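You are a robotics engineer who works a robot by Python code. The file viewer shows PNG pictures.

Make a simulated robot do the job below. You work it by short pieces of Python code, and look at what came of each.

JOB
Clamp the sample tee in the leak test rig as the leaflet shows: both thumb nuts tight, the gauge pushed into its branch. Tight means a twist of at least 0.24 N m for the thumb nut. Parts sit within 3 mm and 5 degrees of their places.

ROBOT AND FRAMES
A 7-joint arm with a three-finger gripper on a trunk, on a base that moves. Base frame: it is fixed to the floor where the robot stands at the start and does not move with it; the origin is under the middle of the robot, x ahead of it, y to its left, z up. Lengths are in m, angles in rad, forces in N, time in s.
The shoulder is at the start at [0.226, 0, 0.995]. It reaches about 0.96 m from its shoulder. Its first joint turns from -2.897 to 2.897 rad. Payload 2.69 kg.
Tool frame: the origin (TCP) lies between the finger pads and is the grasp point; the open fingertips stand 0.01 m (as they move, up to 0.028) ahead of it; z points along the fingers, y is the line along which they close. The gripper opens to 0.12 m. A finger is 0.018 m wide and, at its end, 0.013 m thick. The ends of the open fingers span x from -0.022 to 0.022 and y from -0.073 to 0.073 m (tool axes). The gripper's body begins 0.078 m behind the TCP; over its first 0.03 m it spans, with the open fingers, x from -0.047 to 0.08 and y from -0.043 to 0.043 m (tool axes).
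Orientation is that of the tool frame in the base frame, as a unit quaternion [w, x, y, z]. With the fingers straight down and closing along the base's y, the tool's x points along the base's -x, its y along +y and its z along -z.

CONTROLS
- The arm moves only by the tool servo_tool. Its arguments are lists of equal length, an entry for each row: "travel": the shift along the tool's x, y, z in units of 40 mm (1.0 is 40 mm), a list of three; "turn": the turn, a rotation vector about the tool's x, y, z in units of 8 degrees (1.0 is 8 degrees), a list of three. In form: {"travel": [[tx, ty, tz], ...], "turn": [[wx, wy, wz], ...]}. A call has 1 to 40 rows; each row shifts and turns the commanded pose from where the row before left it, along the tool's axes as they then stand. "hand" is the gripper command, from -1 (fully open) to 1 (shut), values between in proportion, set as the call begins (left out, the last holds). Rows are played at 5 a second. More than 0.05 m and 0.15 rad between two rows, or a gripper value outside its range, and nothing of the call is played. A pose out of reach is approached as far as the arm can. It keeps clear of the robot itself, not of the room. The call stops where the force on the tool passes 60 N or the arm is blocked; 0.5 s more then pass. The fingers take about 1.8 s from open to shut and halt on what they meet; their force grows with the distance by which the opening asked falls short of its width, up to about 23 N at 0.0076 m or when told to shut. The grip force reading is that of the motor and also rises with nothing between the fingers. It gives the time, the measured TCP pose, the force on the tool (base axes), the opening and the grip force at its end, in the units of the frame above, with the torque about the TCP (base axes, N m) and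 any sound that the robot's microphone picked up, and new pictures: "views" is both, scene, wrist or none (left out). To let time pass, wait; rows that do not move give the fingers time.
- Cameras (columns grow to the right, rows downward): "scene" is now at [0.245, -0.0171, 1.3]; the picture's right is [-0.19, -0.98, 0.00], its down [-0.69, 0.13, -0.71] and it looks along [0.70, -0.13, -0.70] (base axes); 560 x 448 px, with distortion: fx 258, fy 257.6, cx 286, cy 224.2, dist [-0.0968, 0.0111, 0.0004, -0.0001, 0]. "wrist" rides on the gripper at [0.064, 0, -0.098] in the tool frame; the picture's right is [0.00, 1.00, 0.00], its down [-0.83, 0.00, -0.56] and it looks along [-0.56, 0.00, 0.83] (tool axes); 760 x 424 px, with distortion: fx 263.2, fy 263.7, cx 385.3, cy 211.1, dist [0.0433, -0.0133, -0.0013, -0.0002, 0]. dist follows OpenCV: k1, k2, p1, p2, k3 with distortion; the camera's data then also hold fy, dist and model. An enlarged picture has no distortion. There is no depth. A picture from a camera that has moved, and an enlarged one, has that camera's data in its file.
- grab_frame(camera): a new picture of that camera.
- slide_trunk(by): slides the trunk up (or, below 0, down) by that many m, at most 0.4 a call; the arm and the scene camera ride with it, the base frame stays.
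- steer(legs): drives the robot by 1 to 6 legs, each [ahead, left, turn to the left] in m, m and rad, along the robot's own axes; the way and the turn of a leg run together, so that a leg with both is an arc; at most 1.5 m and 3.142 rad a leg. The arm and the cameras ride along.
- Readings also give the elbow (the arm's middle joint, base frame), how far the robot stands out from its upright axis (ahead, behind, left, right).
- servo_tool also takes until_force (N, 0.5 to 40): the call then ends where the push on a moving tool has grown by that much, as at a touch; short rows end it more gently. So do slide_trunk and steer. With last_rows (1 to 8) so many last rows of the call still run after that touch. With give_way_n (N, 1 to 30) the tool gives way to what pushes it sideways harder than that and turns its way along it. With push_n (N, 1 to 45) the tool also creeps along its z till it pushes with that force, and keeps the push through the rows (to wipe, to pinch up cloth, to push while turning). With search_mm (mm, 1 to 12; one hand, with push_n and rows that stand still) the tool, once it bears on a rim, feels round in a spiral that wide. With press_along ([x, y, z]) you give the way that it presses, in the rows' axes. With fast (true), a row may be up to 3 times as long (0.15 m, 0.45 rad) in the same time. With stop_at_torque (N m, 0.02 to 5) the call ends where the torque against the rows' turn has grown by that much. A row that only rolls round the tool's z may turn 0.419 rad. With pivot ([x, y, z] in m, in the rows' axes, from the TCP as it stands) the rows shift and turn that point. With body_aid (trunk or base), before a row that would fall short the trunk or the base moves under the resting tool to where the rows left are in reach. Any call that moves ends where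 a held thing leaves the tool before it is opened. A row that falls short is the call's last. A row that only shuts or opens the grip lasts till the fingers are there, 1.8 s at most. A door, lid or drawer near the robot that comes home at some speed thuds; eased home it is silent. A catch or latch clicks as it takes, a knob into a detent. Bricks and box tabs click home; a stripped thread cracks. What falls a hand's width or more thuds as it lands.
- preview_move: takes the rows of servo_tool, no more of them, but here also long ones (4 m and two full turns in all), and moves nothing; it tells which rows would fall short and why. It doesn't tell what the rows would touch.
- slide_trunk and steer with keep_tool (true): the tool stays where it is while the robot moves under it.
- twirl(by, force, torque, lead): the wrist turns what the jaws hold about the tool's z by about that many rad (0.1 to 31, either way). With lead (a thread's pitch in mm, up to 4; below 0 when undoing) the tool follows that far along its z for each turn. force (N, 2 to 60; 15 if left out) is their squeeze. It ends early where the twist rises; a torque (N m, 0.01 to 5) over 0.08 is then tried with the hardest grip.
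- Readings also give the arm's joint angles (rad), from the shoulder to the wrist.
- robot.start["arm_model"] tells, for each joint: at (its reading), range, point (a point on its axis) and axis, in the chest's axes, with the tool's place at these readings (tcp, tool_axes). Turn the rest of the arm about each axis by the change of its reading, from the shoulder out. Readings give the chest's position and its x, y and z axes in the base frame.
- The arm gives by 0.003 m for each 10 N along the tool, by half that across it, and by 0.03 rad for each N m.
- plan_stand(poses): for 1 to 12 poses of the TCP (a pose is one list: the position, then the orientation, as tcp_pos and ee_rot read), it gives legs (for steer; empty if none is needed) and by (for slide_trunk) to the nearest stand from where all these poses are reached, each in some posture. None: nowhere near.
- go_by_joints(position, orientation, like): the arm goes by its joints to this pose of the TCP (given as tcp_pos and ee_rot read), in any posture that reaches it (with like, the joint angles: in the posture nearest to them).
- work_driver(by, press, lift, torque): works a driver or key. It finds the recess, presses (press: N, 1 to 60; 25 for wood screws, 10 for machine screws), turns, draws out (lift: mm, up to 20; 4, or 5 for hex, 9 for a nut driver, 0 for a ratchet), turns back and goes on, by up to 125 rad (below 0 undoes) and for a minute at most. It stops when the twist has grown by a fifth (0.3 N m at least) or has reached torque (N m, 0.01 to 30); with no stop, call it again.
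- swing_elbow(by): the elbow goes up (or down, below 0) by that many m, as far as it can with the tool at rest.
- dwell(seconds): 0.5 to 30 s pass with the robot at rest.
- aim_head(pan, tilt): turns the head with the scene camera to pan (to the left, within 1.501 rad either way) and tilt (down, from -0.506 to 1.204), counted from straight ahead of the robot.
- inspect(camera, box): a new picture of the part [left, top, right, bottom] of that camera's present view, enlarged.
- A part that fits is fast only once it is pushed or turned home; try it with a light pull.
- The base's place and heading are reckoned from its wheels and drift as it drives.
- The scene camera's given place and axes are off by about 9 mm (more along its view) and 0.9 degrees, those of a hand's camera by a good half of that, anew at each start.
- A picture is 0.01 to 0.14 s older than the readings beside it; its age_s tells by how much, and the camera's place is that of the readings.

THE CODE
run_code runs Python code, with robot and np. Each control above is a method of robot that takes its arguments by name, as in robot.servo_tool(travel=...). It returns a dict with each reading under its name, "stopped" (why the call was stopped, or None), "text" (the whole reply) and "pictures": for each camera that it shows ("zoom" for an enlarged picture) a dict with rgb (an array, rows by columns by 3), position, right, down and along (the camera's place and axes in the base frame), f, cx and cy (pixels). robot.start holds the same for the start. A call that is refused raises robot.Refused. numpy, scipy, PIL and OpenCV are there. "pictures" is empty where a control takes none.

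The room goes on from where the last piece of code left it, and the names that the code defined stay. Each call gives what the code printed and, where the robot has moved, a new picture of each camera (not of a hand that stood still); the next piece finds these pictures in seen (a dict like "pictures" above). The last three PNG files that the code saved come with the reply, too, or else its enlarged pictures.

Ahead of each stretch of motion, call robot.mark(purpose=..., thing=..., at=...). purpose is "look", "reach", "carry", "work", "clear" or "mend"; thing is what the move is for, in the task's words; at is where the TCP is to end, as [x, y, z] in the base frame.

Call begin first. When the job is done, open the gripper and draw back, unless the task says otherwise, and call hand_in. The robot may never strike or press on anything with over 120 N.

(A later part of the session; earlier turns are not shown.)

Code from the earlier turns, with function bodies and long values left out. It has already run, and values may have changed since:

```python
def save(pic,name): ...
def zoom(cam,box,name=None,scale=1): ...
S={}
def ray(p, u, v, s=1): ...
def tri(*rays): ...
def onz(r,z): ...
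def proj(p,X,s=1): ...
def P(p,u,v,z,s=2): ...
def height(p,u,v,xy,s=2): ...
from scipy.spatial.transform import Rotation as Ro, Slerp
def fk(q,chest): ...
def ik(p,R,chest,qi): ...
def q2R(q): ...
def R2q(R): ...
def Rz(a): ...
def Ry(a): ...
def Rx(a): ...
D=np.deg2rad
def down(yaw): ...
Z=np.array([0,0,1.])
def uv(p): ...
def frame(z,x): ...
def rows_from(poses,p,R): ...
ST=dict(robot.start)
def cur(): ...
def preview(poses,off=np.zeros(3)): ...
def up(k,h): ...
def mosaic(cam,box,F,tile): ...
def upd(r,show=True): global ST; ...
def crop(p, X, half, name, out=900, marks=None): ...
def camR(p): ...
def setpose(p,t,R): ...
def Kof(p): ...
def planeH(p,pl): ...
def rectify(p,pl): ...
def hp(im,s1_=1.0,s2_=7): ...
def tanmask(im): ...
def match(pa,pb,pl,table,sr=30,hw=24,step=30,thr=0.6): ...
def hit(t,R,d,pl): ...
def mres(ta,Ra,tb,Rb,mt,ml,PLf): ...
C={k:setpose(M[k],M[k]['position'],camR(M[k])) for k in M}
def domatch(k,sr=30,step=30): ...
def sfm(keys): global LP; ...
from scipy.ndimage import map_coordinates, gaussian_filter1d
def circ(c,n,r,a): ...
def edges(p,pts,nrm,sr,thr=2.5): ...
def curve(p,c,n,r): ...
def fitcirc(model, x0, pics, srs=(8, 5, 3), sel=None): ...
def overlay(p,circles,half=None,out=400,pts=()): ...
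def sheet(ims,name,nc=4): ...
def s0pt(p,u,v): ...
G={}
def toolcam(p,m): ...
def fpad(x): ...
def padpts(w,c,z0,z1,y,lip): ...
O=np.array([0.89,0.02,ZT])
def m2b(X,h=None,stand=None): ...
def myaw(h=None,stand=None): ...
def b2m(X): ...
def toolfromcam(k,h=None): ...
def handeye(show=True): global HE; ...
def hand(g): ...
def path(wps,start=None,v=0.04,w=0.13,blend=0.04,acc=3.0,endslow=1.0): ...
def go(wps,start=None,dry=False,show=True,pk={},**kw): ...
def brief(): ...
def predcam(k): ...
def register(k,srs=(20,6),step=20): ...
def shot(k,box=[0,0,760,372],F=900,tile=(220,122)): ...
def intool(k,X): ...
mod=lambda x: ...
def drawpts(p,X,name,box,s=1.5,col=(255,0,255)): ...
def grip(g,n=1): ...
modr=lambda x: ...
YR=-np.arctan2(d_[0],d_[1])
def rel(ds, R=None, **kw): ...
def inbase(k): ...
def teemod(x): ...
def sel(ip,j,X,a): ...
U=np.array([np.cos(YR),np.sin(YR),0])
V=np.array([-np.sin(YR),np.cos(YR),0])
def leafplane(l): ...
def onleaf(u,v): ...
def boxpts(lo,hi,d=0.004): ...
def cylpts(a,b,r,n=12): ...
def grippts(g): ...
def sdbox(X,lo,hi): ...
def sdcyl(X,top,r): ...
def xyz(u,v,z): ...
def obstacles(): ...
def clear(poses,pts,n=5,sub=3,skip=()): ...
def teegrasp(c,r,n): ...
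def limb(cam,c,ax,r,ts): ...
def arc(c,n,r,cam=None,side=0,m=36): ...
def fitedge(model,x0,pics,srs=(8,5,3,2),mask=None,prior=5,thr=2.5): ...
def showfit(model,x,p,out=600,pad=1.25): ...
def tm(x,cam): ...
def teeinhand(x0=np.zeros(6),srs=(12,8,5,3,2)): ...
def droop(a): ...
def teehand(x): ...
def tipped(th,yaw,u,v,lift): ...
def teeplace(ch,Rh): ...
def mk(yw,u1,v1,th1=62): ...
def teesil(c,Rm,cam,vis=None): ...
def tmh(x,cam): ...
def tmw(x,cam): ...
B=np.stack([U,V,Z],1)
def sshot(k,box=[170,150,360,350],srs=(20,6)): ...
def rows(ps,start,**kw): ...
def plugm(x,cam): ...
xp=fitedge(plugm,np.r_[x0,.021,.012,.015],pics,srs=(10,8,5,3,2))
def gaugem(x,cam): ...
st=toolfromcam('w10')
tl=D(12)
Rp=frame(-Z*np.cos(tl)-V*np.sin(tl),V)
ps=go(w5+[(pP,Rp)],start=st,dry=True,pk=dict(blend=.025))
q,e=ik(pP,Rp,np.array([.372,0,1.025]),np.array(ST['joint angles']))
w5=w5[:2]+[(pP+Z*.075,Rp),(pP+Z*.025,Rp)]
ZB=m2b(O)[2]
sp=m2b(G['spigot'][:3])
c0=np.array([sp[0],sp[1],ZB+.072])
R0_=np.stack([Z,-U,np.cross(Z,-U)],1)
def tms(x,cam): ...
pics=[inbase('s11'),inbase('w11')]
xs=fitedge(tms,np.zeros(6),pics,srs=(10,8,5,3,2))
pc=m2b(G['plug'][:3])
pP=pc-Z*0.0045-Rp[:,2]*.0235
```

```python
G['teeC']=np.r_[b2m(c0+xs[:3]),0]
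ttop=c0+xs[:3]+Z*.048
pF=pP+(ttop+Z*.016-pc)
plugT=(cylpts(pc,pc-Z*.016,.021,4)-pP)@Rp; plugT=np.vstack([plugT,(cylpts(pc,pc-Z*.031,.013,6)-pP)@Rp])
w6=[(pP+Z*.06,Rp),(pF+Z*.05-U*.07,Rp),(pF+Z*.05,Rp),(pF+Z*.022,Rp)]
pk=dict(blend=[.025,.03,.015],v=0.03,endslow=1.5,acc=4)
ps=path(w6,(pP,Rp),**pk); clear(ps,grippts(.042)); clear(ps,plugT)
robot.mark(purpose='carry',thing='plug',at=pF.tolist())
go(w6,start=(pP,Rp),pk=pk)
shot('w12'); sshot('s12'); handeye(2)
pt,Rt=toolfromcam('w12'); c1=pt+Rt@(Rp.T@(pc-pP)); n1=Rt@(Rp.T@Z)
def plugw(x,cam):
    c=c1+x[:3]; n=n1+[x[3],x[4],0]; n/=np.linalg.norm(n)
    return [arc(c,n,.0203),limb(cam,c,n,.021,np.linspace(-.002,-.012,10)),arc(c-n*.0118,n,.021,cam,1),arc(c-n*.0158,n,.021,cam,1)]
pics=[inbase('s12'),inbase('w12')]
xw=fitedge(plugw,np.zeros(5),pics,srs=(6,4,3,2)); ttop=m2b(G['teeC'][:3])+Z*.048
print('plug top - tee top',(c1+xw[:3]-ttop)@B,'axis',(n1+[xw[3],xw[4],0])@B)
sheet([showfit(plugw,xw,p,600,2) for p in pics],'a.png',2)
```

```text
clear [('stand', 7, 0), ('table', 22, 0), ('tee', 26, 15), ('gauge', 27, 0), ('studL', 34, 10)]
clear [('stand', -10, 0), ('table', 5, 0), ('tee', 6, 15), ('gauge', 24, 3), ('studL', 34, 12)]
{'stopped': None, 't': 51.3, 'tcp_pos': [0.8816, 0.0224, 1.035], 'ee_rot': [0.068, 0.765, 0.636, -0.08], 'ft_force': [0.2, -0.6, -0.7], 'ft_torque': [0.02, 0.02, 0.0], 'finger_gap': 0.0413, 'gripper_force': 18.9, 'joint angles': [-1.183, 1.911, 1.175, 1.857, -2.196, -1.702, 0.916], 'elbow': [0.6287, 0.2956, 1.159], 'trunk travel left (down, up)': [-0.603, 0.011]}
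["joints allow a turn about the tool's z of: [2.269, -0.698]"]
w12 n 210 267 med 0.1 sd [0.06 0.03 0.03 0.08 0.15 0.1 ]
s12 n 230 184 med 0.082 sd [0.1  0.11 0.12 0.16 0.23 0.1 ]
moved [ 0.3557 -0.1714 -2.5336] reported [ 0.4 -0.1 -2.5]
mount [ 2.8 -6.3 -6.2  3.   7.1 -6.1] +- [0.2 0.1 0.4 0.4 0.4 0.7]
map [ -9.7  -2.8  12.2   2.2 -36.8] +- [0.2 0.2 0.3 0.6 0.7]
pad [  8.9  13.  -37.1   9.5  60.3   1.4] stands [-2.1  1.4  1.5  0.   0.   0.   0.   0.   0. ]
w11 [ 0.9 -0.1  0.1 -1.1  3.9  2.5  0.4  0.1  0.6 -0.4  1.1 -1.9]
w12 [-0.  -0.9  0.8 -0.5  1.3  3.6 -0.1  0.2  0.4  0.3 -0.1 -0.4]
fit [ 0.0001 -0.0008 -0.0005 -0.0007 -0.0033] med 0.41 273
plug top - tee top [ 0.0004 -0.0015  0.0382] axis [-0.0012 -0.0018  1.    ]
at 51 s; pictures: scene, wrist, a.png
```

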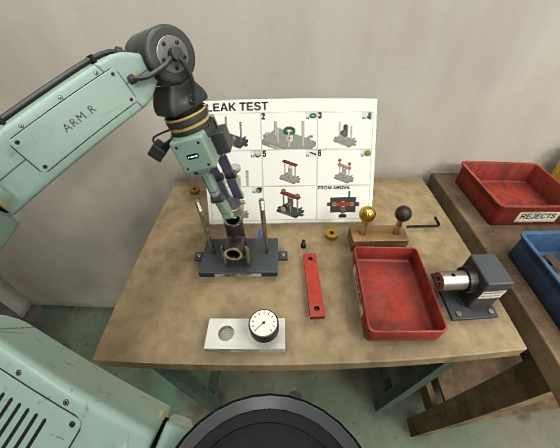

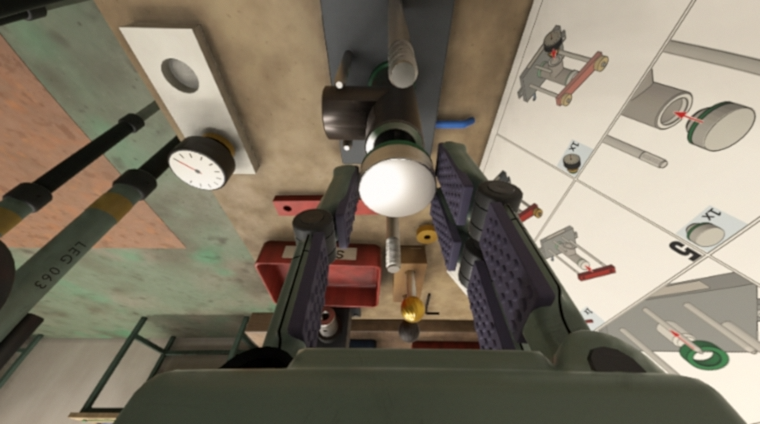

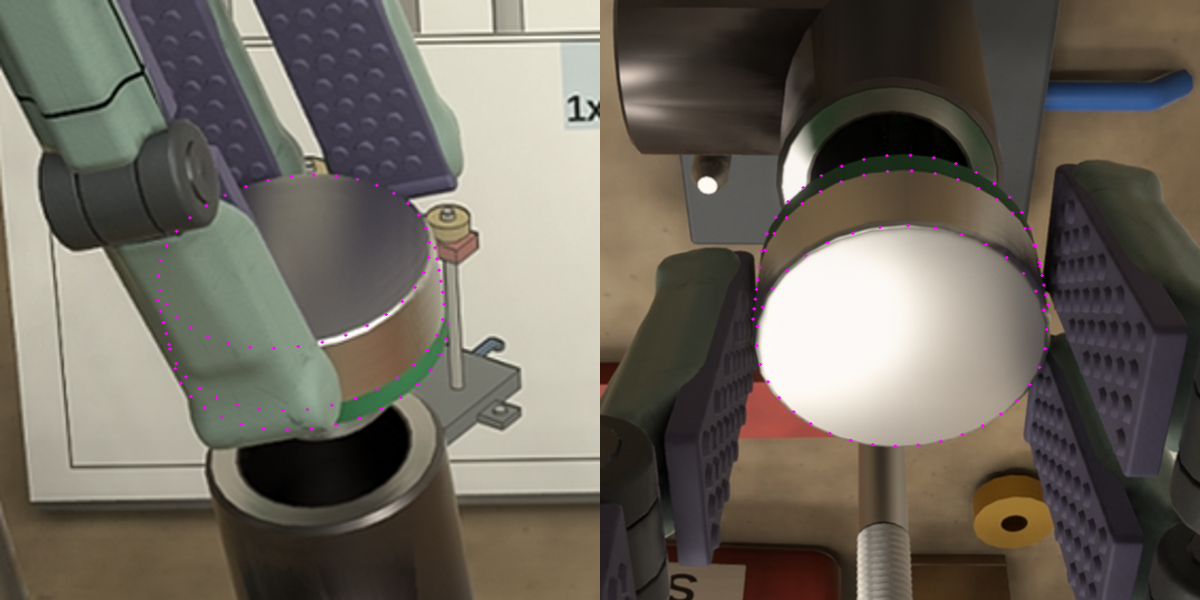

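```python
pF=pt+(ttop+Z*.016-(c1+xw[:3]))
robot.mark(purpose='carry',thing='plug',at=pF.tolist())
rows([(pF+Z*h,Rt) for h in(.019,.015,.011,.007,.004,.002,.0005,-.0005,-.0015,-.0025)],(pt,Rt),until_force=5)
print(pF)
shot('w13'); sshot('s13')
pt,Rt=toolfromcam('w13'); c1=pt+Rt@(Rp.T@(pc-pP)); n1=Z.copy(); pics=[inbase('s13'),inbase('w13')]
xw=fitedge(plugw,np.zeros(5),pics,srs=(6,4,3,2))
print('plug top - tee top',(c1+xw[:3]-ttop)@B,'axis',(n1+[xw[3],xw[4],0])@B)
sheet([showfit(plugw,xw,p,500,2) for p in pics],'a.png',2)
```

```text
{'stopped': None, 't': 53.5, 'tcp_pos': [0.8798, 0.0245, 1.0139], 'ee_rot': [0.068, 0.765, 0.636, -0.08], 'ft_force': [0.2, -0.5, 1.8], 'ft_torque': [0.03, 0.01, 0.01], 'finger_gap': 0.0413, 'gripper_force': 17.7, 'joint angles': [-1.197, 1.887, 1.208, 1.899, -2.166, -1.665, 0.918], 'elbow': [0.6287, 0.3016, 1.1489], 'trunk travel left (down, up)': [-0.603, 0.011]}
["joints allow a turn about the tool's z of: [2.269, -0.873]"]
[0.8814 0.0231 1.0136]
w13 n 210 209 med 0.088 sd [0.06 0.03 0.03 0.08 0.16 0.1 ]
s13 n 228 185 med 0.083 sd [0.1  0.12 0.13 0.17 0.24 0.11]
moved [ 0.0092 -0.1859 -2.5832] reported [ 0.1 -0.1 -2.5]
fit [ 0.     -0.0008 -0.0005 -0.0029  0.0009] med 0.35 265
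plug top - tee top [-0.0007 -0.0002  0.0155] axis [-0.0031  0.0004  1.    ]
at 54 s; pictures: scene, wrist, a.png
```

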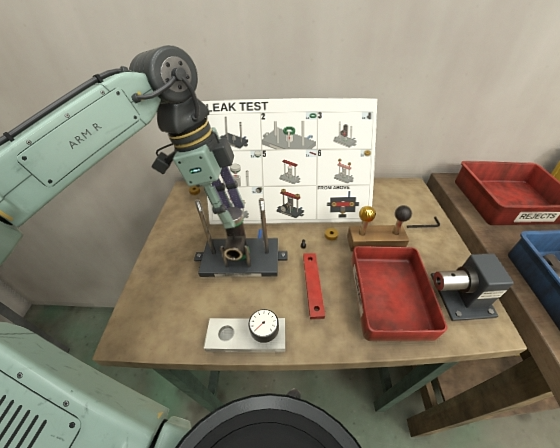

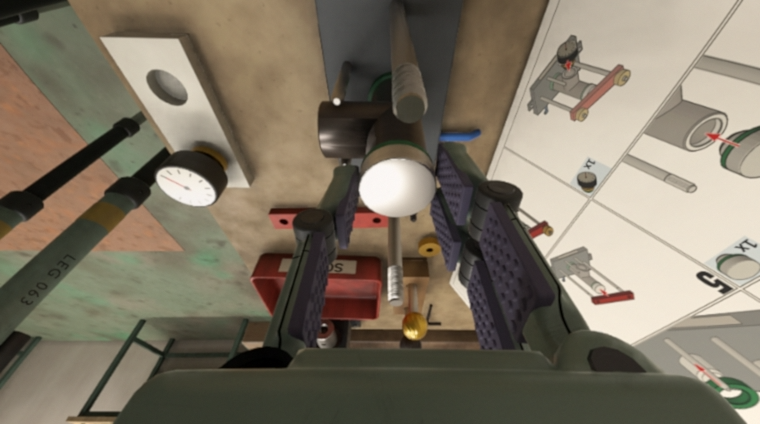

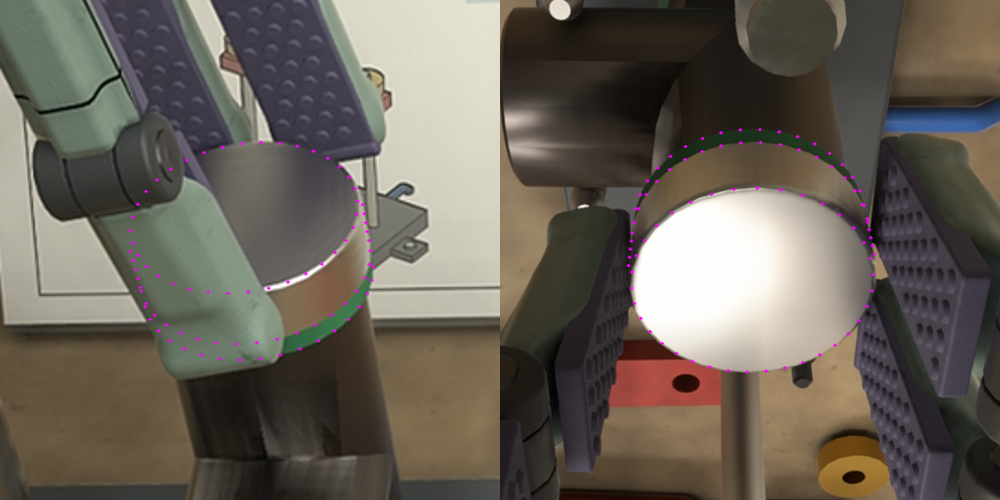

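```python
sfm(['s0','w0','w1','w2','w4','w5','w6','w8','w9','w10','w11','w12','w13','s8','s9','s10','s11','s12','s13']); handeye(); ZB=m2b(O)[2]
sb=inbase('s1'); h1=P(sb,718.5,680,ZB+.012,.5); h2=P(sb,699,533.5,ZB+.012,.5)
def seg(a,b,n=30): return np.linspace(a,b,n),np.tile((b-a)/np.linalg.norm(b-a),(n,1))
def barsil(c,Rm,hs,hr,hl,hw):
    a,s,n=Rm.T
    return [arc(c+a*hs,n,hr),arc(c-a*hs,n,hr)]+[seg(c-a*(hl-.002)+k*s*hw,c+a*(hl-.002)+k*s*hw,50) for k in(1,-1)]+[seg(c+k*a*hl-s*(hw-.002),c+k*a*hl+s*(hw-.002),14) for k in(1,-1)]
def barm(x,cam): return barsil(x[:3],Rz(x[3]),*x[4:8])
d_=h2-h1; pics=[inbase(k) for k in('s1','s0','w0','w4','w5','s11')]
xbar=fitedge(barm,np.r_[(h1+h2)/2,np.arctan2(d_[1],d_[0]),.06,.0055,.074,.0125],pics,srs=(8,5,3,2)); print(np.rad2deg(xbar[3]),xbar[2]-ZB)
ims=[showfit(barm,xbar,p,400) for p in(pics[0],pics[2],pics[3])]
for k,ks in(('studL',('s1','w1','w12','w13','s12')),('studR',('s1','s12','s13','s11','w12','w13'))):
    def stm(x,cam): return [arc(x[:3],Z,.004)]+[limb(cam,x[:3],Z,.005,np.linspace(-.03,-.06,15))]
    pics=[inbase(a) for a in ks]; x=fitedge(stm,m2b(G[k][:3]),pics,srs=(5,3,2,1.5)); print(k,(x-m2b(G[k][:3]))*1000); G[k][:3]=b2m(x)
    ims+=[showfit(stm,x,p,400) for p in(pics[0],pics[-2],pics[-3])]
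d_=m2b(G['studL'][:3])-m2b(G['studR'][:3]); print(np.linalg.norm(d_),np.rad2deg(-np.arctan2(d_[0],d_[1])),np.rad2deg(YR))
sheet(ims,'a.png',3)
```

```text
s0 472 403 med 0.088 dpos [-7.3558 -0.1972 -1.2382] drot [ 0.6092 -0.5391 -0.159 ]
w0 189 40 med 0.071 dpos [-5.6727  8.1689  4.1646] drot [-0.1325  0.4753  0.0736]
w1 264 94 med 0.08 dpos [1.6321 8.2248 5.6645] drot [-0.1405  0.3671  0.1691]
w2 37 36 med 0.087 dpos [12.4483  4.2251  0.2332] drot [-0.1675  0.4629 -0.0381]
w4 213 148 med 0.079 dpos [ 3.2993 -2.6231  0.4114] drot [-0.0621  0.4283  0.1653]
w5 155 75 med 0.077 dpos [ 3.2811 -2.5494 -0.0645] drot [0.0486 0.3865 0.1415]
w6 69 32 med 0.105 dpos [  9.2144 -11.7207   2.188 ] drot [ 0.3012 -0.5167  0.1523]
w8 111 456 med 0.07 dpos [ 6.5208 15.9038 -4.3895] drot [ 0.5066  0.2069 -0.0847]
w9 109 462 med 0.067 dpos [ 6.6085 16.0234 -3.512 ] drot [ 0.3914  0.2024 -0.1016]
w10 96 384 med 0.064 dpos [ 6.9095 15.9086 -5.0763] drot [ 0.4976  0.1743 -0.0709]
w11 81 66 med 0.098 dpos [-1.1724 13.102   0.288 ] drot [0.4504 0.2014 0.1009]
w12 210 267 med 0.064 dpos [ 5.3839 11.4073  4.0815] drot [0.4547 0.1545 0.1728]
w13 210 209 med 0.064 dpos [ 6.22   11.0826  1.8892] drot [0.4826 0.1064 0.0828]
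s8 219 206 med 0.083 dpos [-0.036  -0.0787  0.0587] drot [ 0.6231 -0.5428  0.0138]
s9 218 202 med 0.083 dpos [ 0.1162 -0.1888 -0.1984] drot [ 0.6237 -0.5313  0.0151]
s10 209 210 med 0.077 dpos [-0.0545 -0.2188  0.0857] drot [ 0.623  -0.5392  0.0158]
s11 151 225 med 0.066 dpos [ 0.0097 -0.1697  0.192 ] drot [ 0.6347 -0.533   0.0137]
s12 230 184 med 0.082 dpos [-0.0398 -0.0747 -0.0336] drot [ 0.6216 -0.5497  0.0144]
s13 228 185 med 0.083 dpos [-0.0861 -0.0894 -0.0831] drot [ 0.6232 -0.5473  0.0158]
s1 [ 0.6114 -0.5386  0.0004] [ 0.9858 -0.0223  0.5241]
mount [ 2.8 -6.3 -6.3  2.8  7.  -6.3] +- [0.2 0.1 0.4 0.4 0.4 0.7]
map [-10.4  -2.5  12.4   2.  -37.8] +- [0.2 0.2 0.3 0.6 0.7]
pad [  8.9  13.  -37.1   9.5  60.4   1.4] stands [-2.1  1.6  1.5  0.   0.   0.   0.   0.   0. ]
w0 [ 0.  -0.8  0.2  0.1  0.   1.5 -0.   0.8  0.6  0.5  1.3 -1.5]
w1 [-0.  -0.2 -0.6  2.8  0.7  4.   0.5  0.5  0.8  0.4 -0.6 -1.4]
w2 [-1.2 -0.8 -0.8 -1.4 -3.1  2.  -0.2  1.2 -0.7 -1.4  0.7 -5. ]
w4 [ 1.  -0.4 -0.1  0.3 -0.3  1.3 -0.6  0.2 -0.5  0.4  0.  -1.4]
w5 [-0.4 -0.2 -0.2  0.3 -0.6  1.3 -0.6  0.4  0.2  2.3 -0.7 -1.8]
w6 [-1.1 -0.5 -0.1  1.6 -2.2  1.2  0.8  0.1 -0.4  2.4 -2.5 -2.2]
w8 [-0.4  0.6 -0.3  0.2  0.9  1.5  0.2  0.5 -0.4  0.8 -1.8 -1.2]
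w9 [-0.2  0.5  0.6 -1.6  1.3  0.1  0.3  0.6  0.8 -1.2 -1.9 -1.5]
w10 [-0.5 -1.1 -0.  -1.   1.2  0.2  0.3  0.4  0.2  0.5 -2.2 -1. ]
w11 [ 0.7  0.   0.2 -0.6  3.5  2.6  0.2  0.1  0.7  0.2  0.8 -1.8]
w12 [-0.1 -0.7  0.9 -0.5  1.3  3.5 -0.1  0.3  0.5  0.3 -0.1 -0.6]
w13 [ 0.8 -1.3 -0.7 -0.6  0.5  3.2  0.7 -0.  -0.9  0.8 -0.9 -2.1]
fit [ 0.7757 -0.1255  0.8711 -0.1504  0.06    0.0056  0.0759  0.0139] med 0.22 1350
-8.61741134067782 0.011693835733900482
fit [0.8909 0.0763 1.0285] med 0.46 493
studL [ 0.2577 -0.102   0.1431]
fit [ 0.8694 -0.0419  1.0284] med 0.19 585
studR [ 0.6614 -0.4825 -0.0207]
0.12009887490814251 -10.288677850442376 -10.43797528739926
at 54 s; pictures: a.png
```

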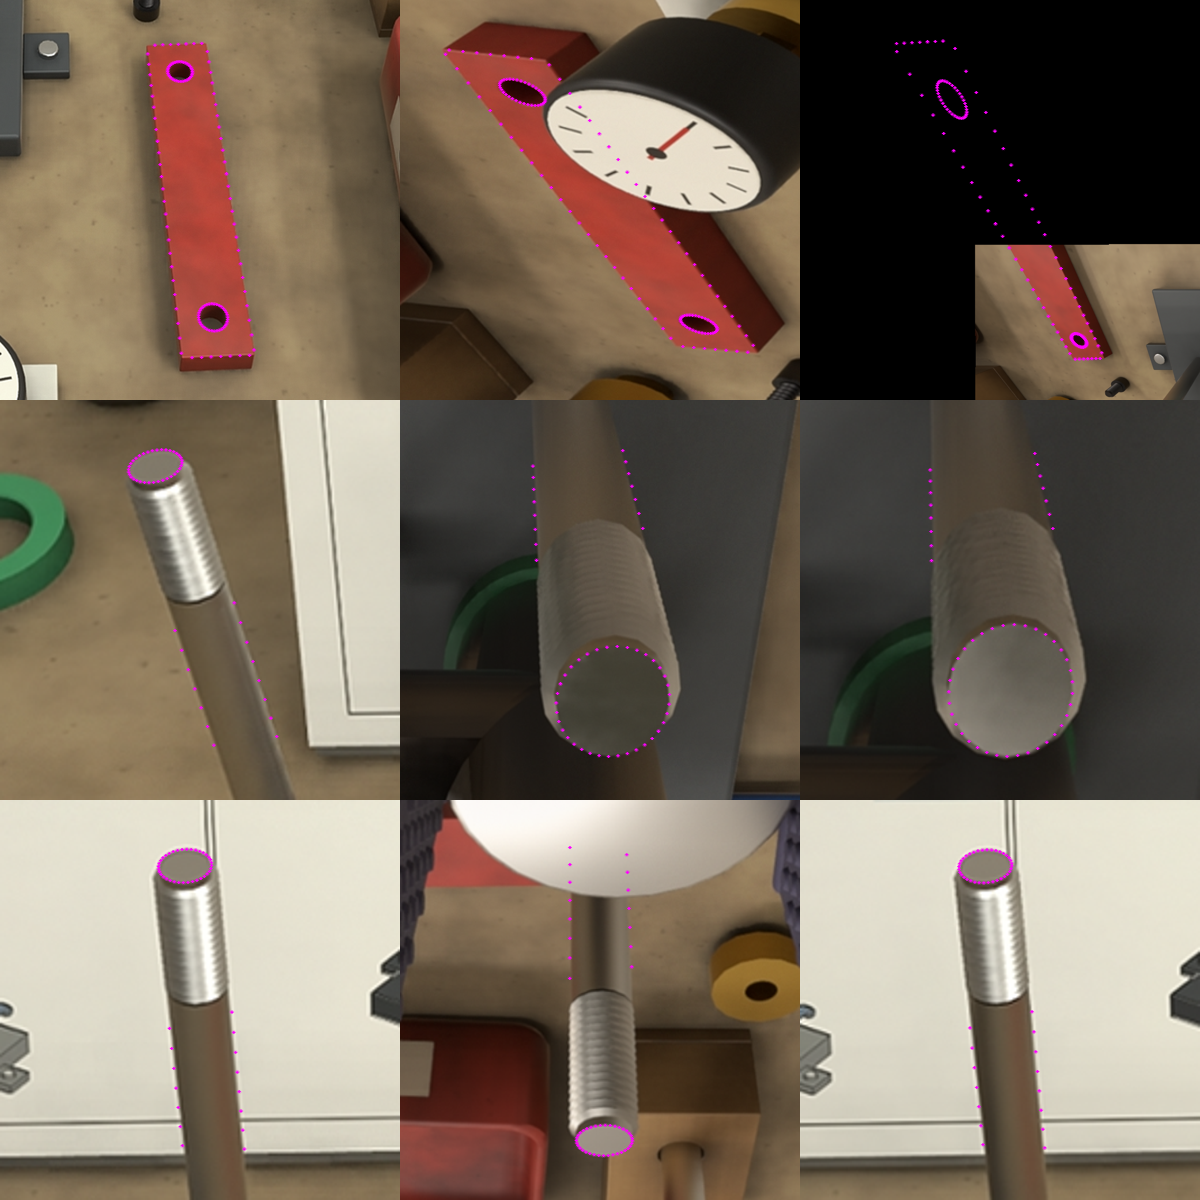

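```python
YR=-np.arctan2(d_[0],d_[1]); U=np.array([np.cos(YR),np.sin(YR),0]); V=np.array([-np.sin(YR),np.cos(YR),0]); B=np.stack([U,V,Z],1)
G['spigot'][:2]=(G['studL'][:2]+G['studR'][:2])/2
G['bar']=np.r_[b2m(xbar[:3]),xbar[3]]
OB=obstacles(); spu=uv(m2b(G['spigot'][:3]))
OB['tee']=lambda X:np.minimum(sdcyl(X,np.array([spu[0],spu[1],ZB+.135]),.021),sdbox(X,[spu[0]-.05,spu[1]-.019,0],[spu[0],spu[1]+.019,ZB+.091]))
st=toolfromcam('w13'); Rb=down(xbar[3]); pB=np.array([xbar[0],xbar[1],ZB+0.003+0.028])
w7=[(st[0]+Z*.055,st[1]),(xyz(.785,.12,1.06),down(YR-D(55))),(pB+Z*.08,Rb),(pB+Z*.025,Rb)]
pk=dict(blend=.025,v=0.035)
ps=go(w7+[(pB,Rb)],start=st,dry=True,pk=pk); clear(ps,grippts(.054),7)
robot.mark(purpose='clear',thing='plug',at=w7[0][0].tolist())
grip(0.054)
robot.mark(purpose='reach',thing='red clamp bar',at=pB.tolist())
go(w7,start=st,pk=pk)
shot('w14'); handeye(2)
print('bar in tool',intool('w14',G['bar'][:3]))
sheet([showfit(barm,np.r_[m2b(G['bar'][:3]),xbar[3:]],inbase('w14'),600)],'a.png',1)
```

```text
20 every row is in reach
clear [('table', 3, 19), ('tee', 5, 0), ('studR', 17, 6), ('studL', 29, 0), ('tray', 29, 19), ('plate', 34, 18), ('pinL', 52, 0)]
{'stopped': None, 't': 54.5, 'tcp_pos': [0.8813, 0.0232, 1.0117], 'ee_rot': [0.068, 0.765, 0.636, -0.08], 'ft_force': [0.1, 0.3, -0.3], 'ft_torque': [0.04, 0.01, 0.05], 'finger_gap': 0.0536, 'gripper_force': 0.0, 'joint angles': [-1.199, 1.885, 1.208, 1.901, -2.164, -1.665, 0.916], 'elbow': [0.6261, 0.2993, 1.1496], 'trunk travel left (down, up)': [-0.603, 0.011]}
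['mean force: [0.05, -0.05, 1.26]', "joints allow a turn about the tool's z of: [2.269, -0.873]"]
{'stopped': None, 't': 58.6, 'tcp_pos': [0.7759, -0.123, 0.9136], 'ee_rot': [0.002, 0.078, 0.997, 0.0], 'ft_force': [-0.8, 0.8, 0.0], 'ft_torque': [0.02, -0.02, -0.02], 'finger_gap': 0.0536, 'gripper_force': 0.0, 'joint angles': [-0.85, 1.852, 1.292, 2.325, -1.963, -1.573, -1.361], 'elbow': [0.7258, 0.2348, 1.134], 'trunk travel left (down, up)': [-0.603, 0.011]}
["joints allow a turn about the tool's z of: [4.363, -1.745]"]
w14 n 149 0 med 0.125 sd [0.09 0.1  0.09 0.42 0.52 0.25]
mount [ 2.8 -6.4 -6.4  2.8  7.2 -6.3] +- [0.2 0.1 0.4 0.4 0.4 0.7]
map [-10.4  -2.4  12.4   1.8 -37.8] +- [0.2 0.2 0.3 0.6 0.7]
pad [  8.9  13.  -37.2   9.4  60.4   1.4] stands [-2.1  1.5  1.7  0.   0.   0.   0.   0.   0. ]
w13 [ 0.8 -1.3 -0.7 -0.8  0.6  3.1  0.7 -0.  -0.9  0.6 -0.9 -2.3]
w14 [ 0.3 -1.4  0.1  0.6  3.4  3.8  0.2  0.5  0.7  0.7  1.7 -0.4]
bar in tool [ 0.0004 -0.0011  0.0426]
at 59 s; pictures: scene, wrist, a.png
```

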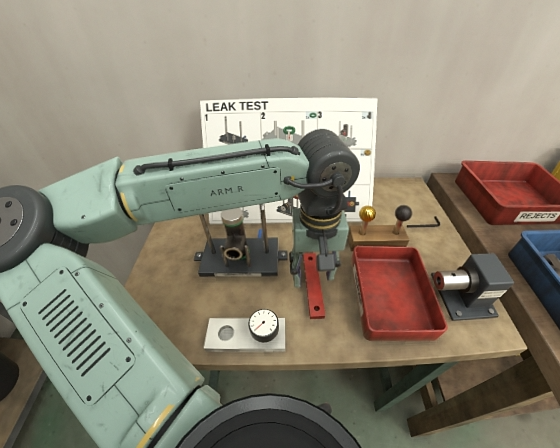

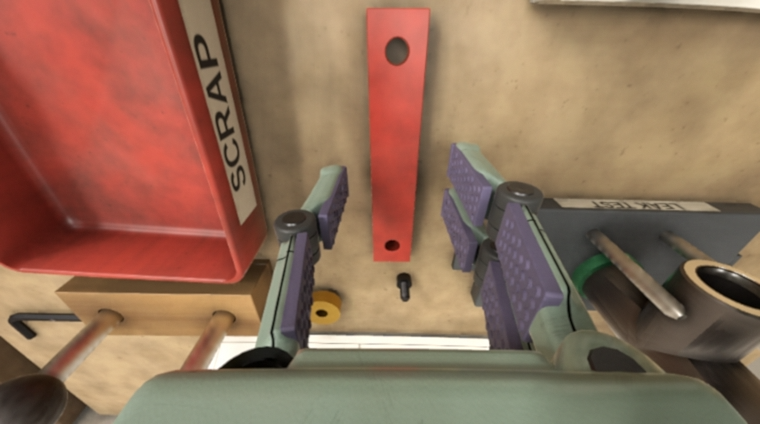

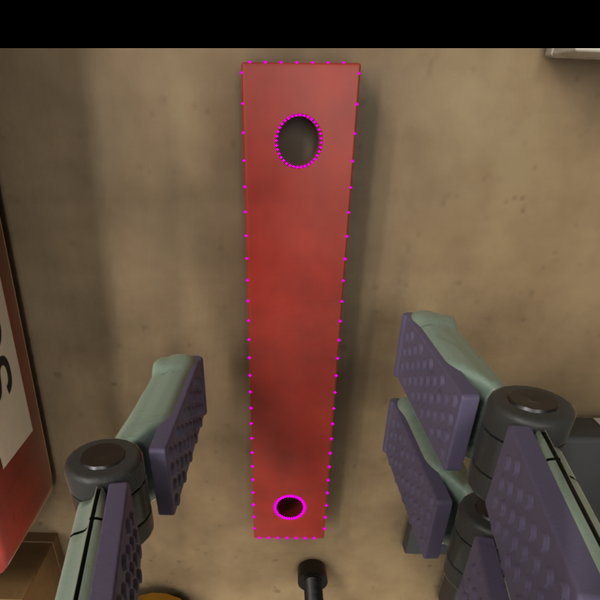

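```python
bc=m2b(G['bar'][:3]); pB=np.array([bc[0],bc[1],ZB+0.031])
sL,sR=m2b(G['studL'][:3]),m2b(G['studR'][:3]); mid=(sL+sR)/2; Rb2=down(YR-D(90))
barT=boxpts([-.076,-.014,.019],[.076,.014,.031])
w8=[(pB+Z*.07,Rb),(xyz(.785,.10,1.085),down(YR-D(70))),(mid+Z*.058,Rb2),(mid+Z*.036,Rb2)]
pk=dict(blend=[.03,.03,.012],v=0.03,w=0.12,endslow=1.5,acc=4)
ps=path(w8,(pB,Rb),**pk); clear(ps,grippts(.028)); clear(ps,barT,8); print(preview([(pB,Rb)]+w8))
robot.mark(purpose='reach',thing='red clamp bar',at=pB.tolist())
go([(pB,Rb)],start=toolfromcam('w14'),pk=dict(v=0.012),hand=hand(0.04))
assert np.linalg.norm(ST['ft_force'])<4
grip(0.0)
```

```text
clear [('table', 7, 0), ('studR', 30, 16), ('studL', 36, 21), ('tray', 38, 0), ('tee', 42, 21)]
clear [('table', 4, 0), ('studL', 5, 21), ('studR', 5, 21), ('screw', 27, 0), ('tee', 39, 21), ('stand', 47, 0), ('gauge', 50, 6), ('plate', 59, 0)]
every row is in reach
{'stopped': None, 't': 59.9, 'tcp_pos': [0.7751, -0.1257, 0.8905], 'ee_rot': [0.002, 0.078, 0.997, 0.0], 'ft_force': [0.8, 1.1, -0.9], 'ft_torque': [-0.02, 0.01, 0.0], 'finger_gap': 0.0396, 'gripper_force': 0.0, 'joint angles': [-0.843, 1.827, 1.351, 2.349, -1.902, -1.543, -1.377], 'elbow': [0.7263, 0.234, 1.1245], 'trunk travel left (down, up)': [-0.603, 0.011]}
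["joints allow a turn about the tool's z of: [4.363, -1.745]"]
{'stopped': None, 't': 60.7, 'tcp_pos': [0.7751, -0.1257, 0.8903], 'ee_rot': [0.002, 0.078, 0.997, 0.0], 'ft_force': [0.3, -0.1, -0.5], 'ft_torque': [0.02, -0.01, 0.02], 'finger_gap': 0.028, 'gripper_force': 22.4, 'joint angles': [-0.843, 1.827, 1.351, 2.349, -1.902, -1.543, -1.377], 'elbow': [0.7263, 0.234, 1.1245], 'trunk travel left (down, up)': [-0.603, 0.011]}
['mean force: [0.0, 0.32, -0.39]', "joints allow a turn about the tool's z of: [4.363, -1.745]"]
at 61 s; pictures: scene, wrist
```

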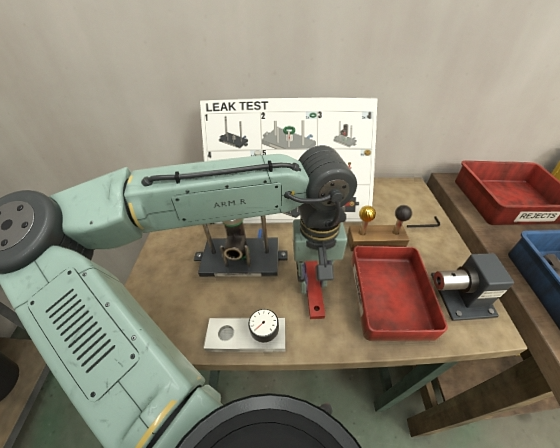

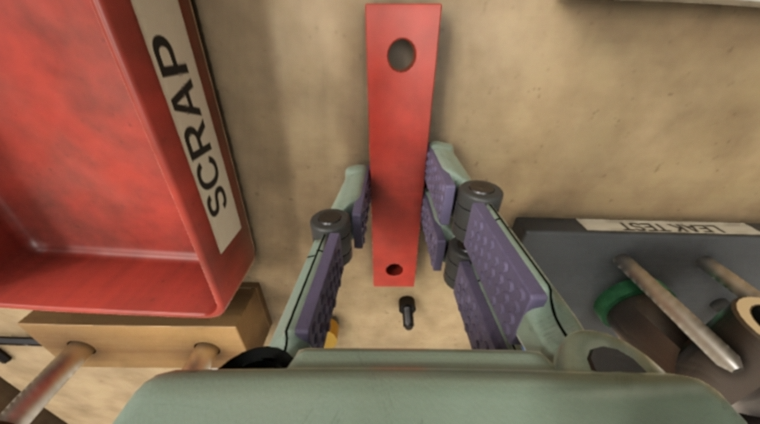

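```python
robot.mark(purpose='carry',thing='red clamp bar',at=[float(mid[0]),float(mid[1]),1.0255])
go(w8,start=(pB,Rb),pk=pk)
shot('w15'); sshot('s15'); handeye(2)
def barpose(kw,ks):
    pt,Rt=toolfromcam(kw); c1=pt+Rt@[0,0,.019]; R1=Rt@np.diag([1,-1,-1.])
    def bw(x,cam): return barsil(c1+x[:3],Ro.from_rotvec(x[3:]).as_matrix()@R1,*xbar[4:8])
    pics=[inbase(ks),inbase(kw)]; x=fitedge(bw,np.zeros(6),pics,srs=(8,5,3,2))
    c=c1+x[:3];R=Ro.from_rotvec(x[3:]).as_matrix()@R1
    sL,sR=m2b(G['studL'][:3]),m2b(G['studR'][:3])
    print('holeL',(c+R@[.06,0,-.012]-sL)@B*1000,'holeR',(c+R@[-.06,0,-.012]-sR)@B*1000,'normal',R[:,2]@B)
    sheet([showfit(bw,x,p,650,1.1) for p in pics],'a.png',2)
    return pt,Rt,c,R
pt,Rt,cb,Rbar=barpose('w15','s15')
```

```text
{'stopped': None, 't': 65.5, 'tcp_pos': [0.8816, 0.0159, 1.0637], 'ee_rot': [-0.002, 0.768, 0.641, 0.001], 'ft_force': [0.3, 1.7, -3.7], 'ft_torque': [-0.02, -0.01, 0.02], 'finger_gap': 0.028, 'gripper_force': 23.2, 'joint angles': [-1.051, 1.925, 1.089, 1.836, -2.063, -1.911, 0.791], 'elbow': [0.6661, 0.27, 1.1621], 'trunk travel left (down, up)': [-0.603, 0.011]}
["joints allow a turn about the tool's z of: [2.269, -3.84]"]
w15 n 218 298 med 0.07 sd [0.06 0.06 0.03 0.2  0.16 0.09]
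s15 n 232 161 med 0.087 sd [0.1  0.12 0.12 0.16 0.23 0.11]
moved [ 0.355  -0.2287 -3.6233] reported [ 0.5 -0.1 -3.5]
mount [ 2.8 -6.4 -6.4  2.8  7.3 -6.3] +- [0.2 0.1 0.3 0.4 0.4 0.6]
map [-10.4  -2.4  12.4   1.8 -37.8] +- [0.2 0.2 0.3 0.6 0.7]
pad [  8.9  13.  -37.2   9.4  60.4   1.4] stands [-2.1  1.5  1.7  0.   0.   0.   0.   0.   0. ]
w14 [ 0.3 -1.3  0.   0.5  3.3  3.9  0.2  0.5  0.7  0.7  1.6 -0.4]
w15 [-0.6  0.1  0.3  0.8 -0.   2.1  0.7 -0.4 -0.1  1.2 -2.2 -2.6]
fit [-0.0002 -0.0001  0.0002  0.0008 -0.0031 -0.0012] med 0.42 535
holeL [ 0.8154 -1.1189  5.0017] holeR [ 0.9189 -1.027   4.4204] normal [-0.001  -0.0062  1.    ]
at 65 s; pictures: scene, wrist, a.png
```

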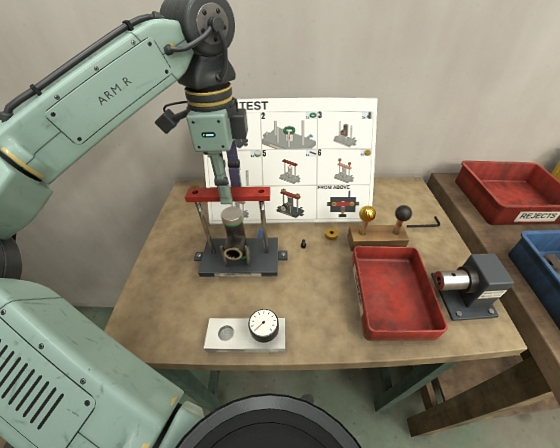

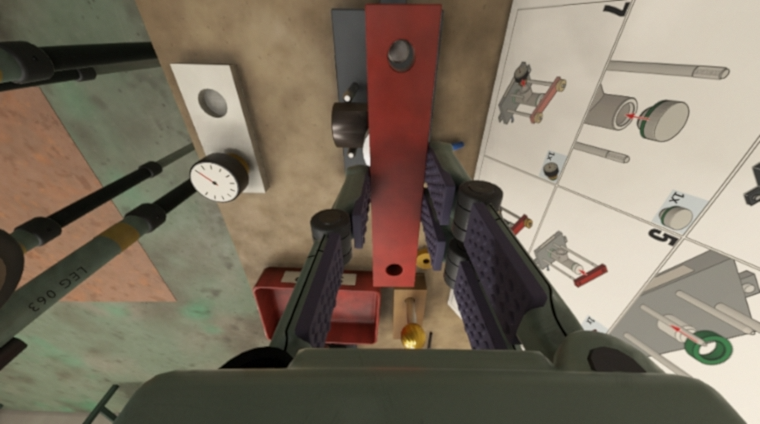

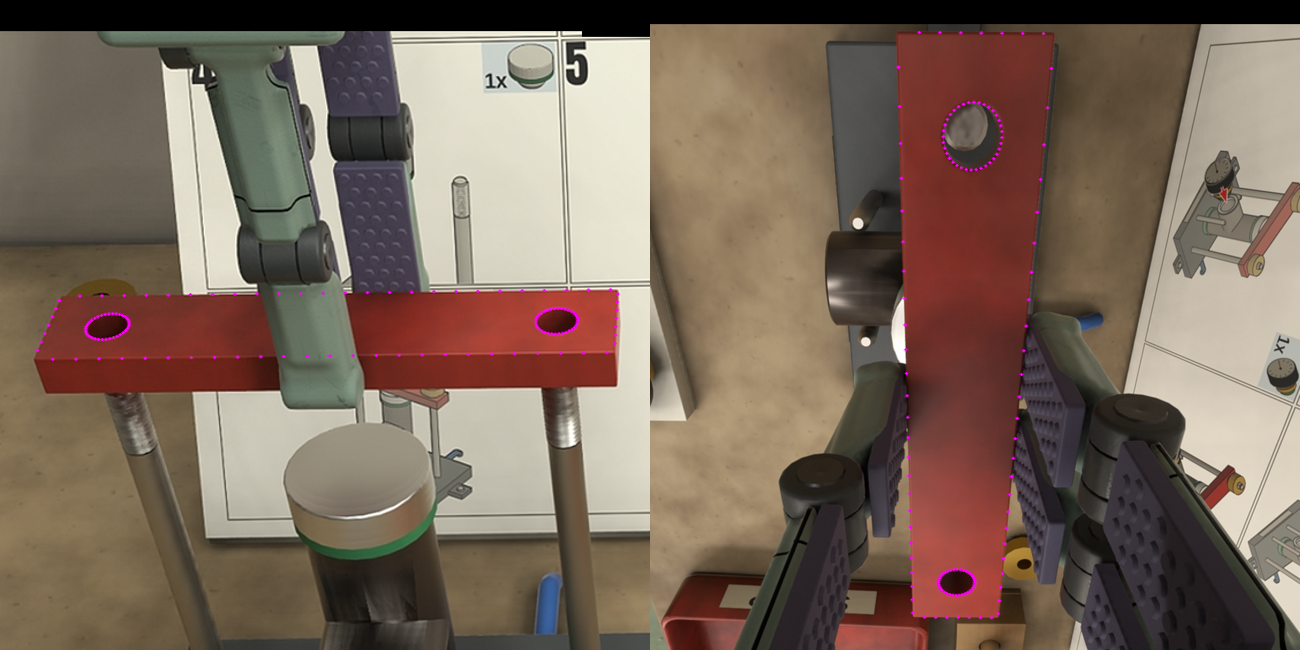

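```python
sL,sR=m2b(G['studL'][:3]),m2b(G['studR'][:3]); mid=(sL+sR)/2
def barplace(pt,Rt,cb,Rbar):
    Rn=np.stack([V,-U,Z],1)@Rbar.T@Rt; cn=np.array([mid[0],mid[1],ZB+.135+.012]); return cn-Rn@(Rt.T@(cb-pt)),Rn
pF,RF=barplace(pt,Rt,cb,Rbar); h0=pt[2]-pF[2]; print(pF,h0)
robot.mark(purpose='carry',thing='red clamp bar',at=pF.tolist())
hs=[h0-.002,h0-.004,h0-.006,h0-.009]+list(np.linspace(h0-.013,.004,6))+[.002,.0005,-.001,-.002,-.003]
rows([(pF+Z*h,RF) for h in hs],(pt,Rt),until_force=6)
```

```text
[0.8804 0.0174 1.0252] 0.03883937975374874
{'stopped': None, 't': 68.6, 'tcp_pos': [0.8797, 0.0168, 1.0243], 'ee_rot': [0.001, 0.768, 0.641, -0.001], 'ft_force': [0.2, -0.1, 2.7], 'ft_torque': [-0.03, -0.07, -0.03], 'finger_gap': 0.028, 'gripper_force': 22.1, 'joint angles': [-1.075, 1.864, 1.134, 1.915, -2.014, -1.855, 0.777], 'elbow': [0.662, 0.282, 1.1456], 'trunk travel left (down, up)': [-0.603, 0.011]}
["joints allow a turn about the tool's z of: [2.269, -1.571]"]
at 69 s; pictures: scene, wrist
```

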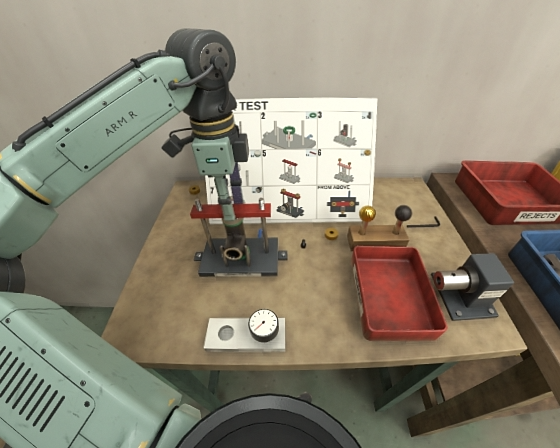

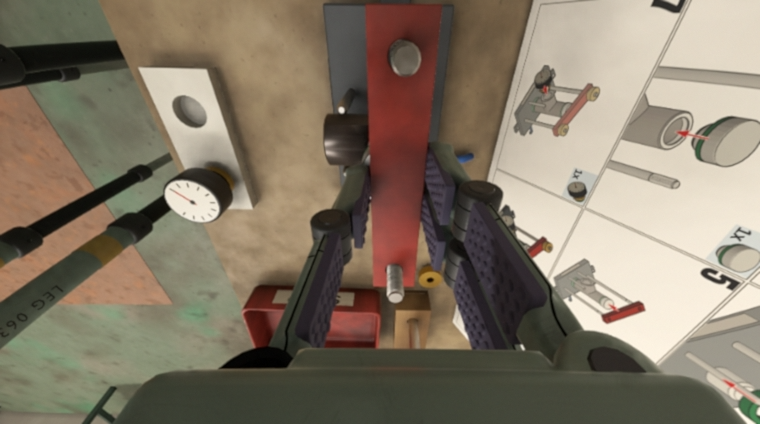

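```python
shot('w16'); sshot('s16'); pt,Rt,cb,Rbar=barpose('w16','s16'); print(cb-[0,0,ZB])
p=inbase('w9'); sL=m2b(G['studL'][:3])
zz=np.linspace(-0.021,-0.003,400); ph=[]
for s_ in(1,-1):
    X,_=limb(p['position'],sL,Z,0.00465,zz); X=X[:400] if s_>0 else X[400:]; q=proj(p,X)
    v=map_coordinates(p['rgb'].astype(float).mean(2),[q[:,1],q[:,0]],order=1); v-=gaussian_filter1d(v,30)
    pit=np.linspace(.0008,.003,500); F=np.array([np.sum(v*np.exp(2j*np.pi*zz/a)) for a in pit]); print('pitch',pit[abs(F).argmax()])
crop(p,sL-Z*.012,130,'b.png',600)
def nutm(x,cam):
    c=x[:3]; return [arc(c,Z,.0158),arc(c,Z,.0052),limb(cam,c,Z,.0158,np.linspace(-.001,-.012,8)),arc(c-Z*x[3],Z,.0158,cam,1)]
ims=[]
for k,ks in(('nutR',('s1','w4','w5','w12','w0')),('nutL',('s1','w1','w2','s0'))):
    pics=[inbase(a) for a in ks]; x=fitedge(nutm,np.r_[m2b(G[k][:3]),.013],pics,srs=(5,3,2)); print(k,(x[:3]-m2b(G[k][:3]))*1000,x[2]-ZB,uv(x[:3])); G[k][:3]=b2m(x[:3])
    ims+=[showfit(nutm,x,p,400,1.6) for p in pics[-3:]]
sheet(ims,'c.png',3)
```

```text
w16 n 195 224 med 0.065 sd [0.07 0.07 0.04 0.26 0.19 0.1 ]
s16 n 228 165 med 0.088 sd [0.1  0.12 0.12 0.17 0.23 0.11]
moved [ 0.0656 -0.2615 -3.6864] reported [ 0.1 -0.1 -3.5]
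fit [-0.0002 -0.      0.0002  0.0012 -0.0083 -0.002 ] med 0.43 469
holeL [ -0.247   -0.1132 -34.6534] holeR [ -0.2608  -0.0233 -34.2068] normal [-0.0078  0.0024  1.    ]
[0.8798 0.0173 0.1467]
pitch 0.0015230460921843688
pitch 0.0014304609218436875
b.png origin 1230 552 scale 2.3076923076923075
fit [ 0.8981 -0.2042  0.8754  0.0151] med 0.25 929
nutR [ 0.8002 -0.6383 -0.0788] 0.016014772842601888 [ 0.9202 -0.0405  0.8754]
fit [1.1537 0.1376 0.8753 0.0151] med 0.17 776
nutL [ 0.7521 -0.2485  0.0458] 0.015983689726052464 [1.1105 0.3415 0.8753]
at 69 s; pictures: a.png, b.png, c.png
```

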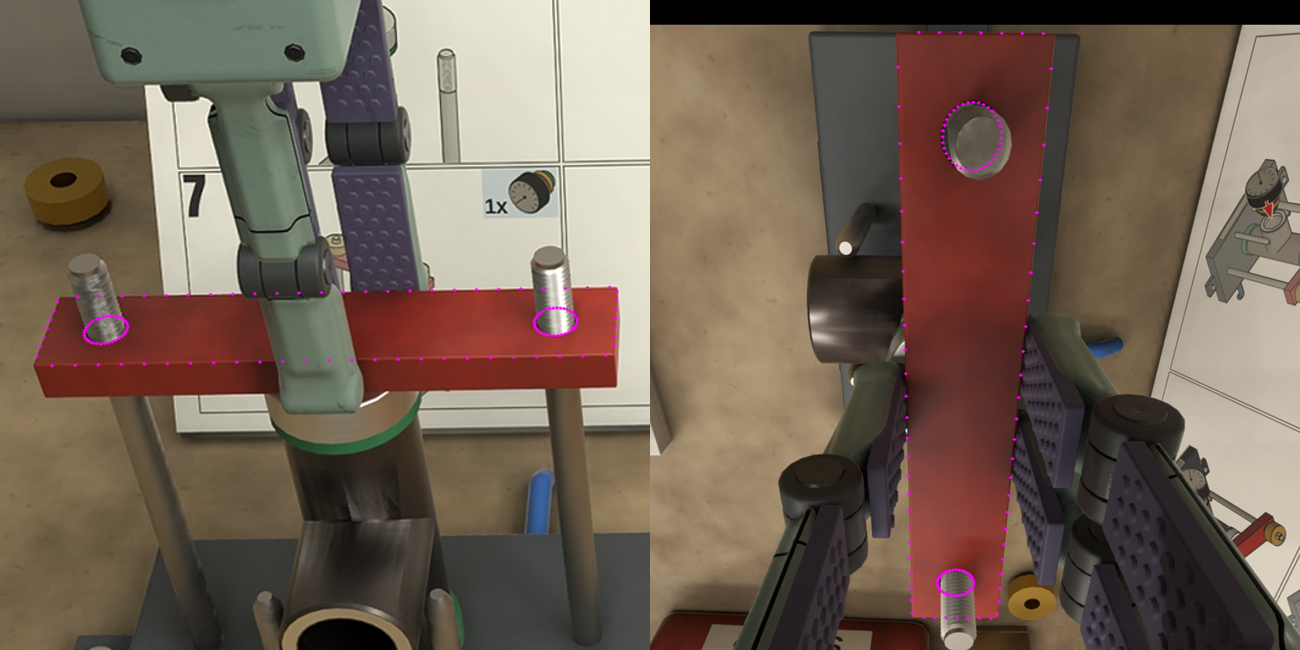

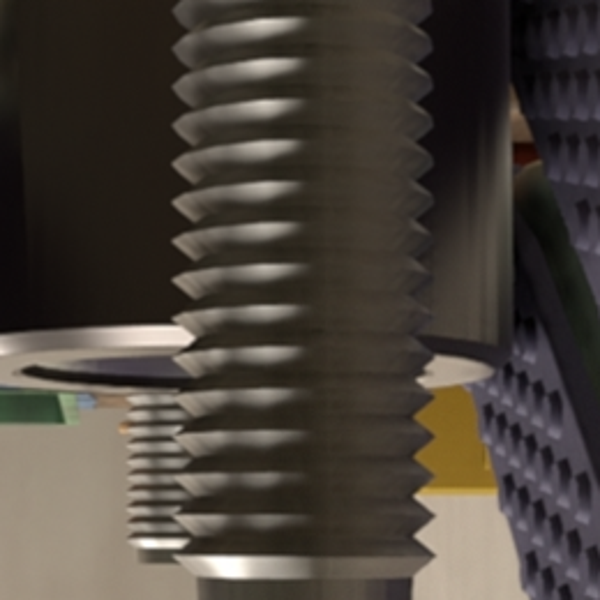

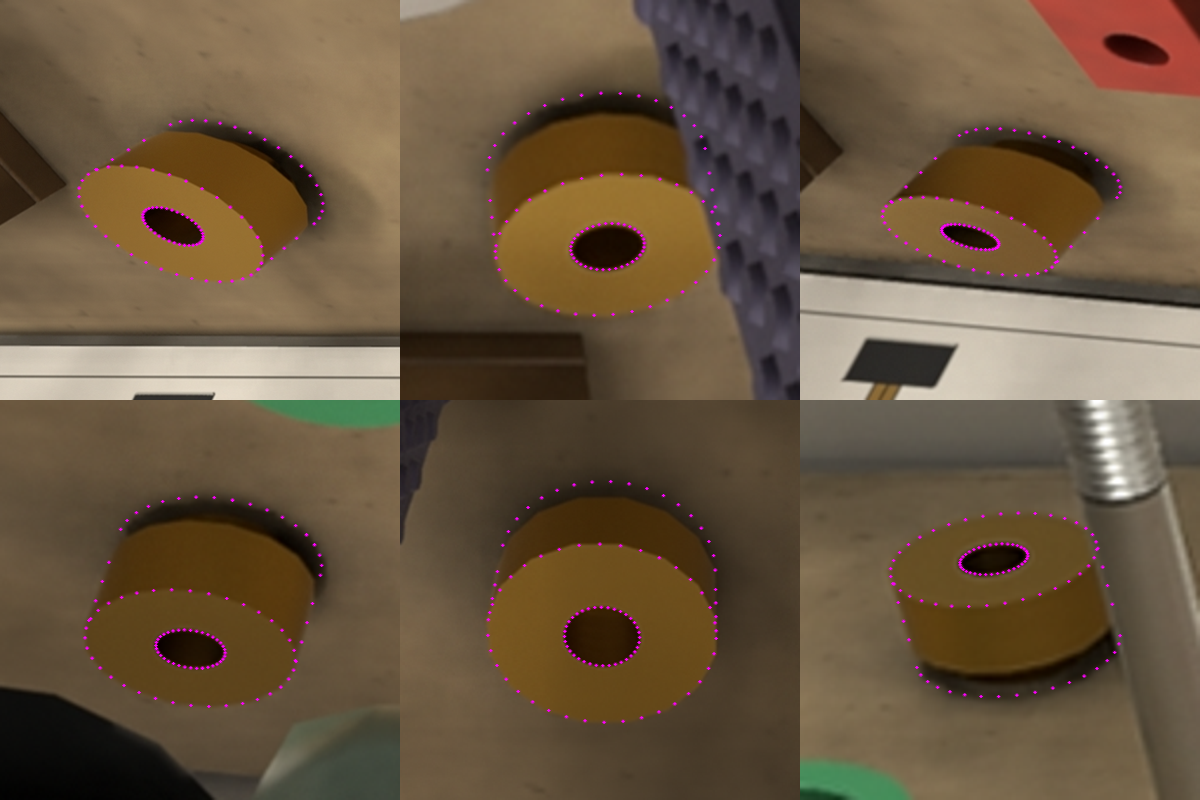

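```python
balls=[m2b(tri(ray(C['s1'],*a,.5),ray(C['s0'],*s0pt(S['tee'],*b_)))[0]) for a,b_ in(((866,402),(119,466)),((975,401),(503,461)))]
def ballm(x,cam):
    w=cam-x[:3]; d=np.linalg.norm(w); return [arc(x[:3]+w/d*x[3]**2/d,w/d,x[3]*np.sqrt(1-(x[3]/d)**2))]
x=fitedge(ballm,np.r_[balls[0],.017],[inbase(k) for k in('s1','s0','w12','w15')]); balls[0]=x[:3]; print(uv(x[:3]))
tee_=OB['tee']; OB=obstacles(); OB['tee']=tee_
OB['bar']=lambda X:sdbox(X,[spu[0]-.014,spu[1]-.076,ZB+.135],[spu[0]+.014,spu[1]+.076,ZB+.147])
nR=m2b(G['nutR'][:3]); pN=np.array([nR[0],nR[1],ZB+.032])
for yw in(-110,-100,-90,-75,-60,-30,0): print(yw,end=' '); clear([(pN,down(YR+D(yw)))],grippts(.046))
nL=m2b(G['nutL'][:3]); pNL=np.array([nL[0],nL[1],ZB+.032])
for yw in(-90,-60,-30,-15,0,15): print(yw,end=' '); clear([(pNL,down(YR+D(yw)))],grippts(.046),3)
```

```text
fit [ 0.8645 -0.2645  0.9555  0.0177] med 0.35 276
[ 0.8978 -0.1058  0.9555]
-110 clear [('table', 4, 0), ('leaf', 7, 0), ('ball0', 8, 0), ('block', 12, 0), ('tray', 36, 0)]
-100 clear [('table', 4, 0), ('ball0', 7, 0), ('leaf', 9, 0), ('block', 18, 0), ('tray', 32, 0)]
-90 clear [('table', 4, 0), ('ball0', 5, 0), ('leaf', 12, 0), ('block', 23, 0), ('tray', 30, 0)]
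-75 clear [('ball0', -1, 0), ('table', 4, 0), ('leaf', 8, 0), ('block', 19, 0), ('tray', 31, 0)]
-60 clear [('ball0', -1, 0), ('table', 4, 0), ('leaf', 6, 0), ('block', 12, 0), ('tray', 30, 0)]
-30 clear [('block', 2, 0), ('table', 4, 0), ('ball0', 8, 0), ('leaf', 11, 0), ('screw', 33, 0)]
0 clear [('block', 1, 0), ('table', 4, 0), ('ball0', 8, 0), ('leaf', 24, 0), ('screw', 30, 0)]
-90 clear [('table', 4, 0), ('wall', 19, 0), ('leaf', 20, 0)]
-60 clear [('table', 4, 0), ('leaf', 8, 0), ('wall', 9, 0)]
-30 clear [('table', 4, 0), ('wall', 7, 0), ('leaf', 10, 0)]
-15 clear [('table', 4, 0), ('wall', 13, 0), ('leaf', 17, 0)]
0 clear [('table', 4, 0), ('wall', 19, 0), ('leaf', 20, 0)]
15 clear [('table', 4, 0), ('wall', 13, 0), ('leaf', 17, 0)]
at 69 s; pictures: none, as the robot has not moved
```

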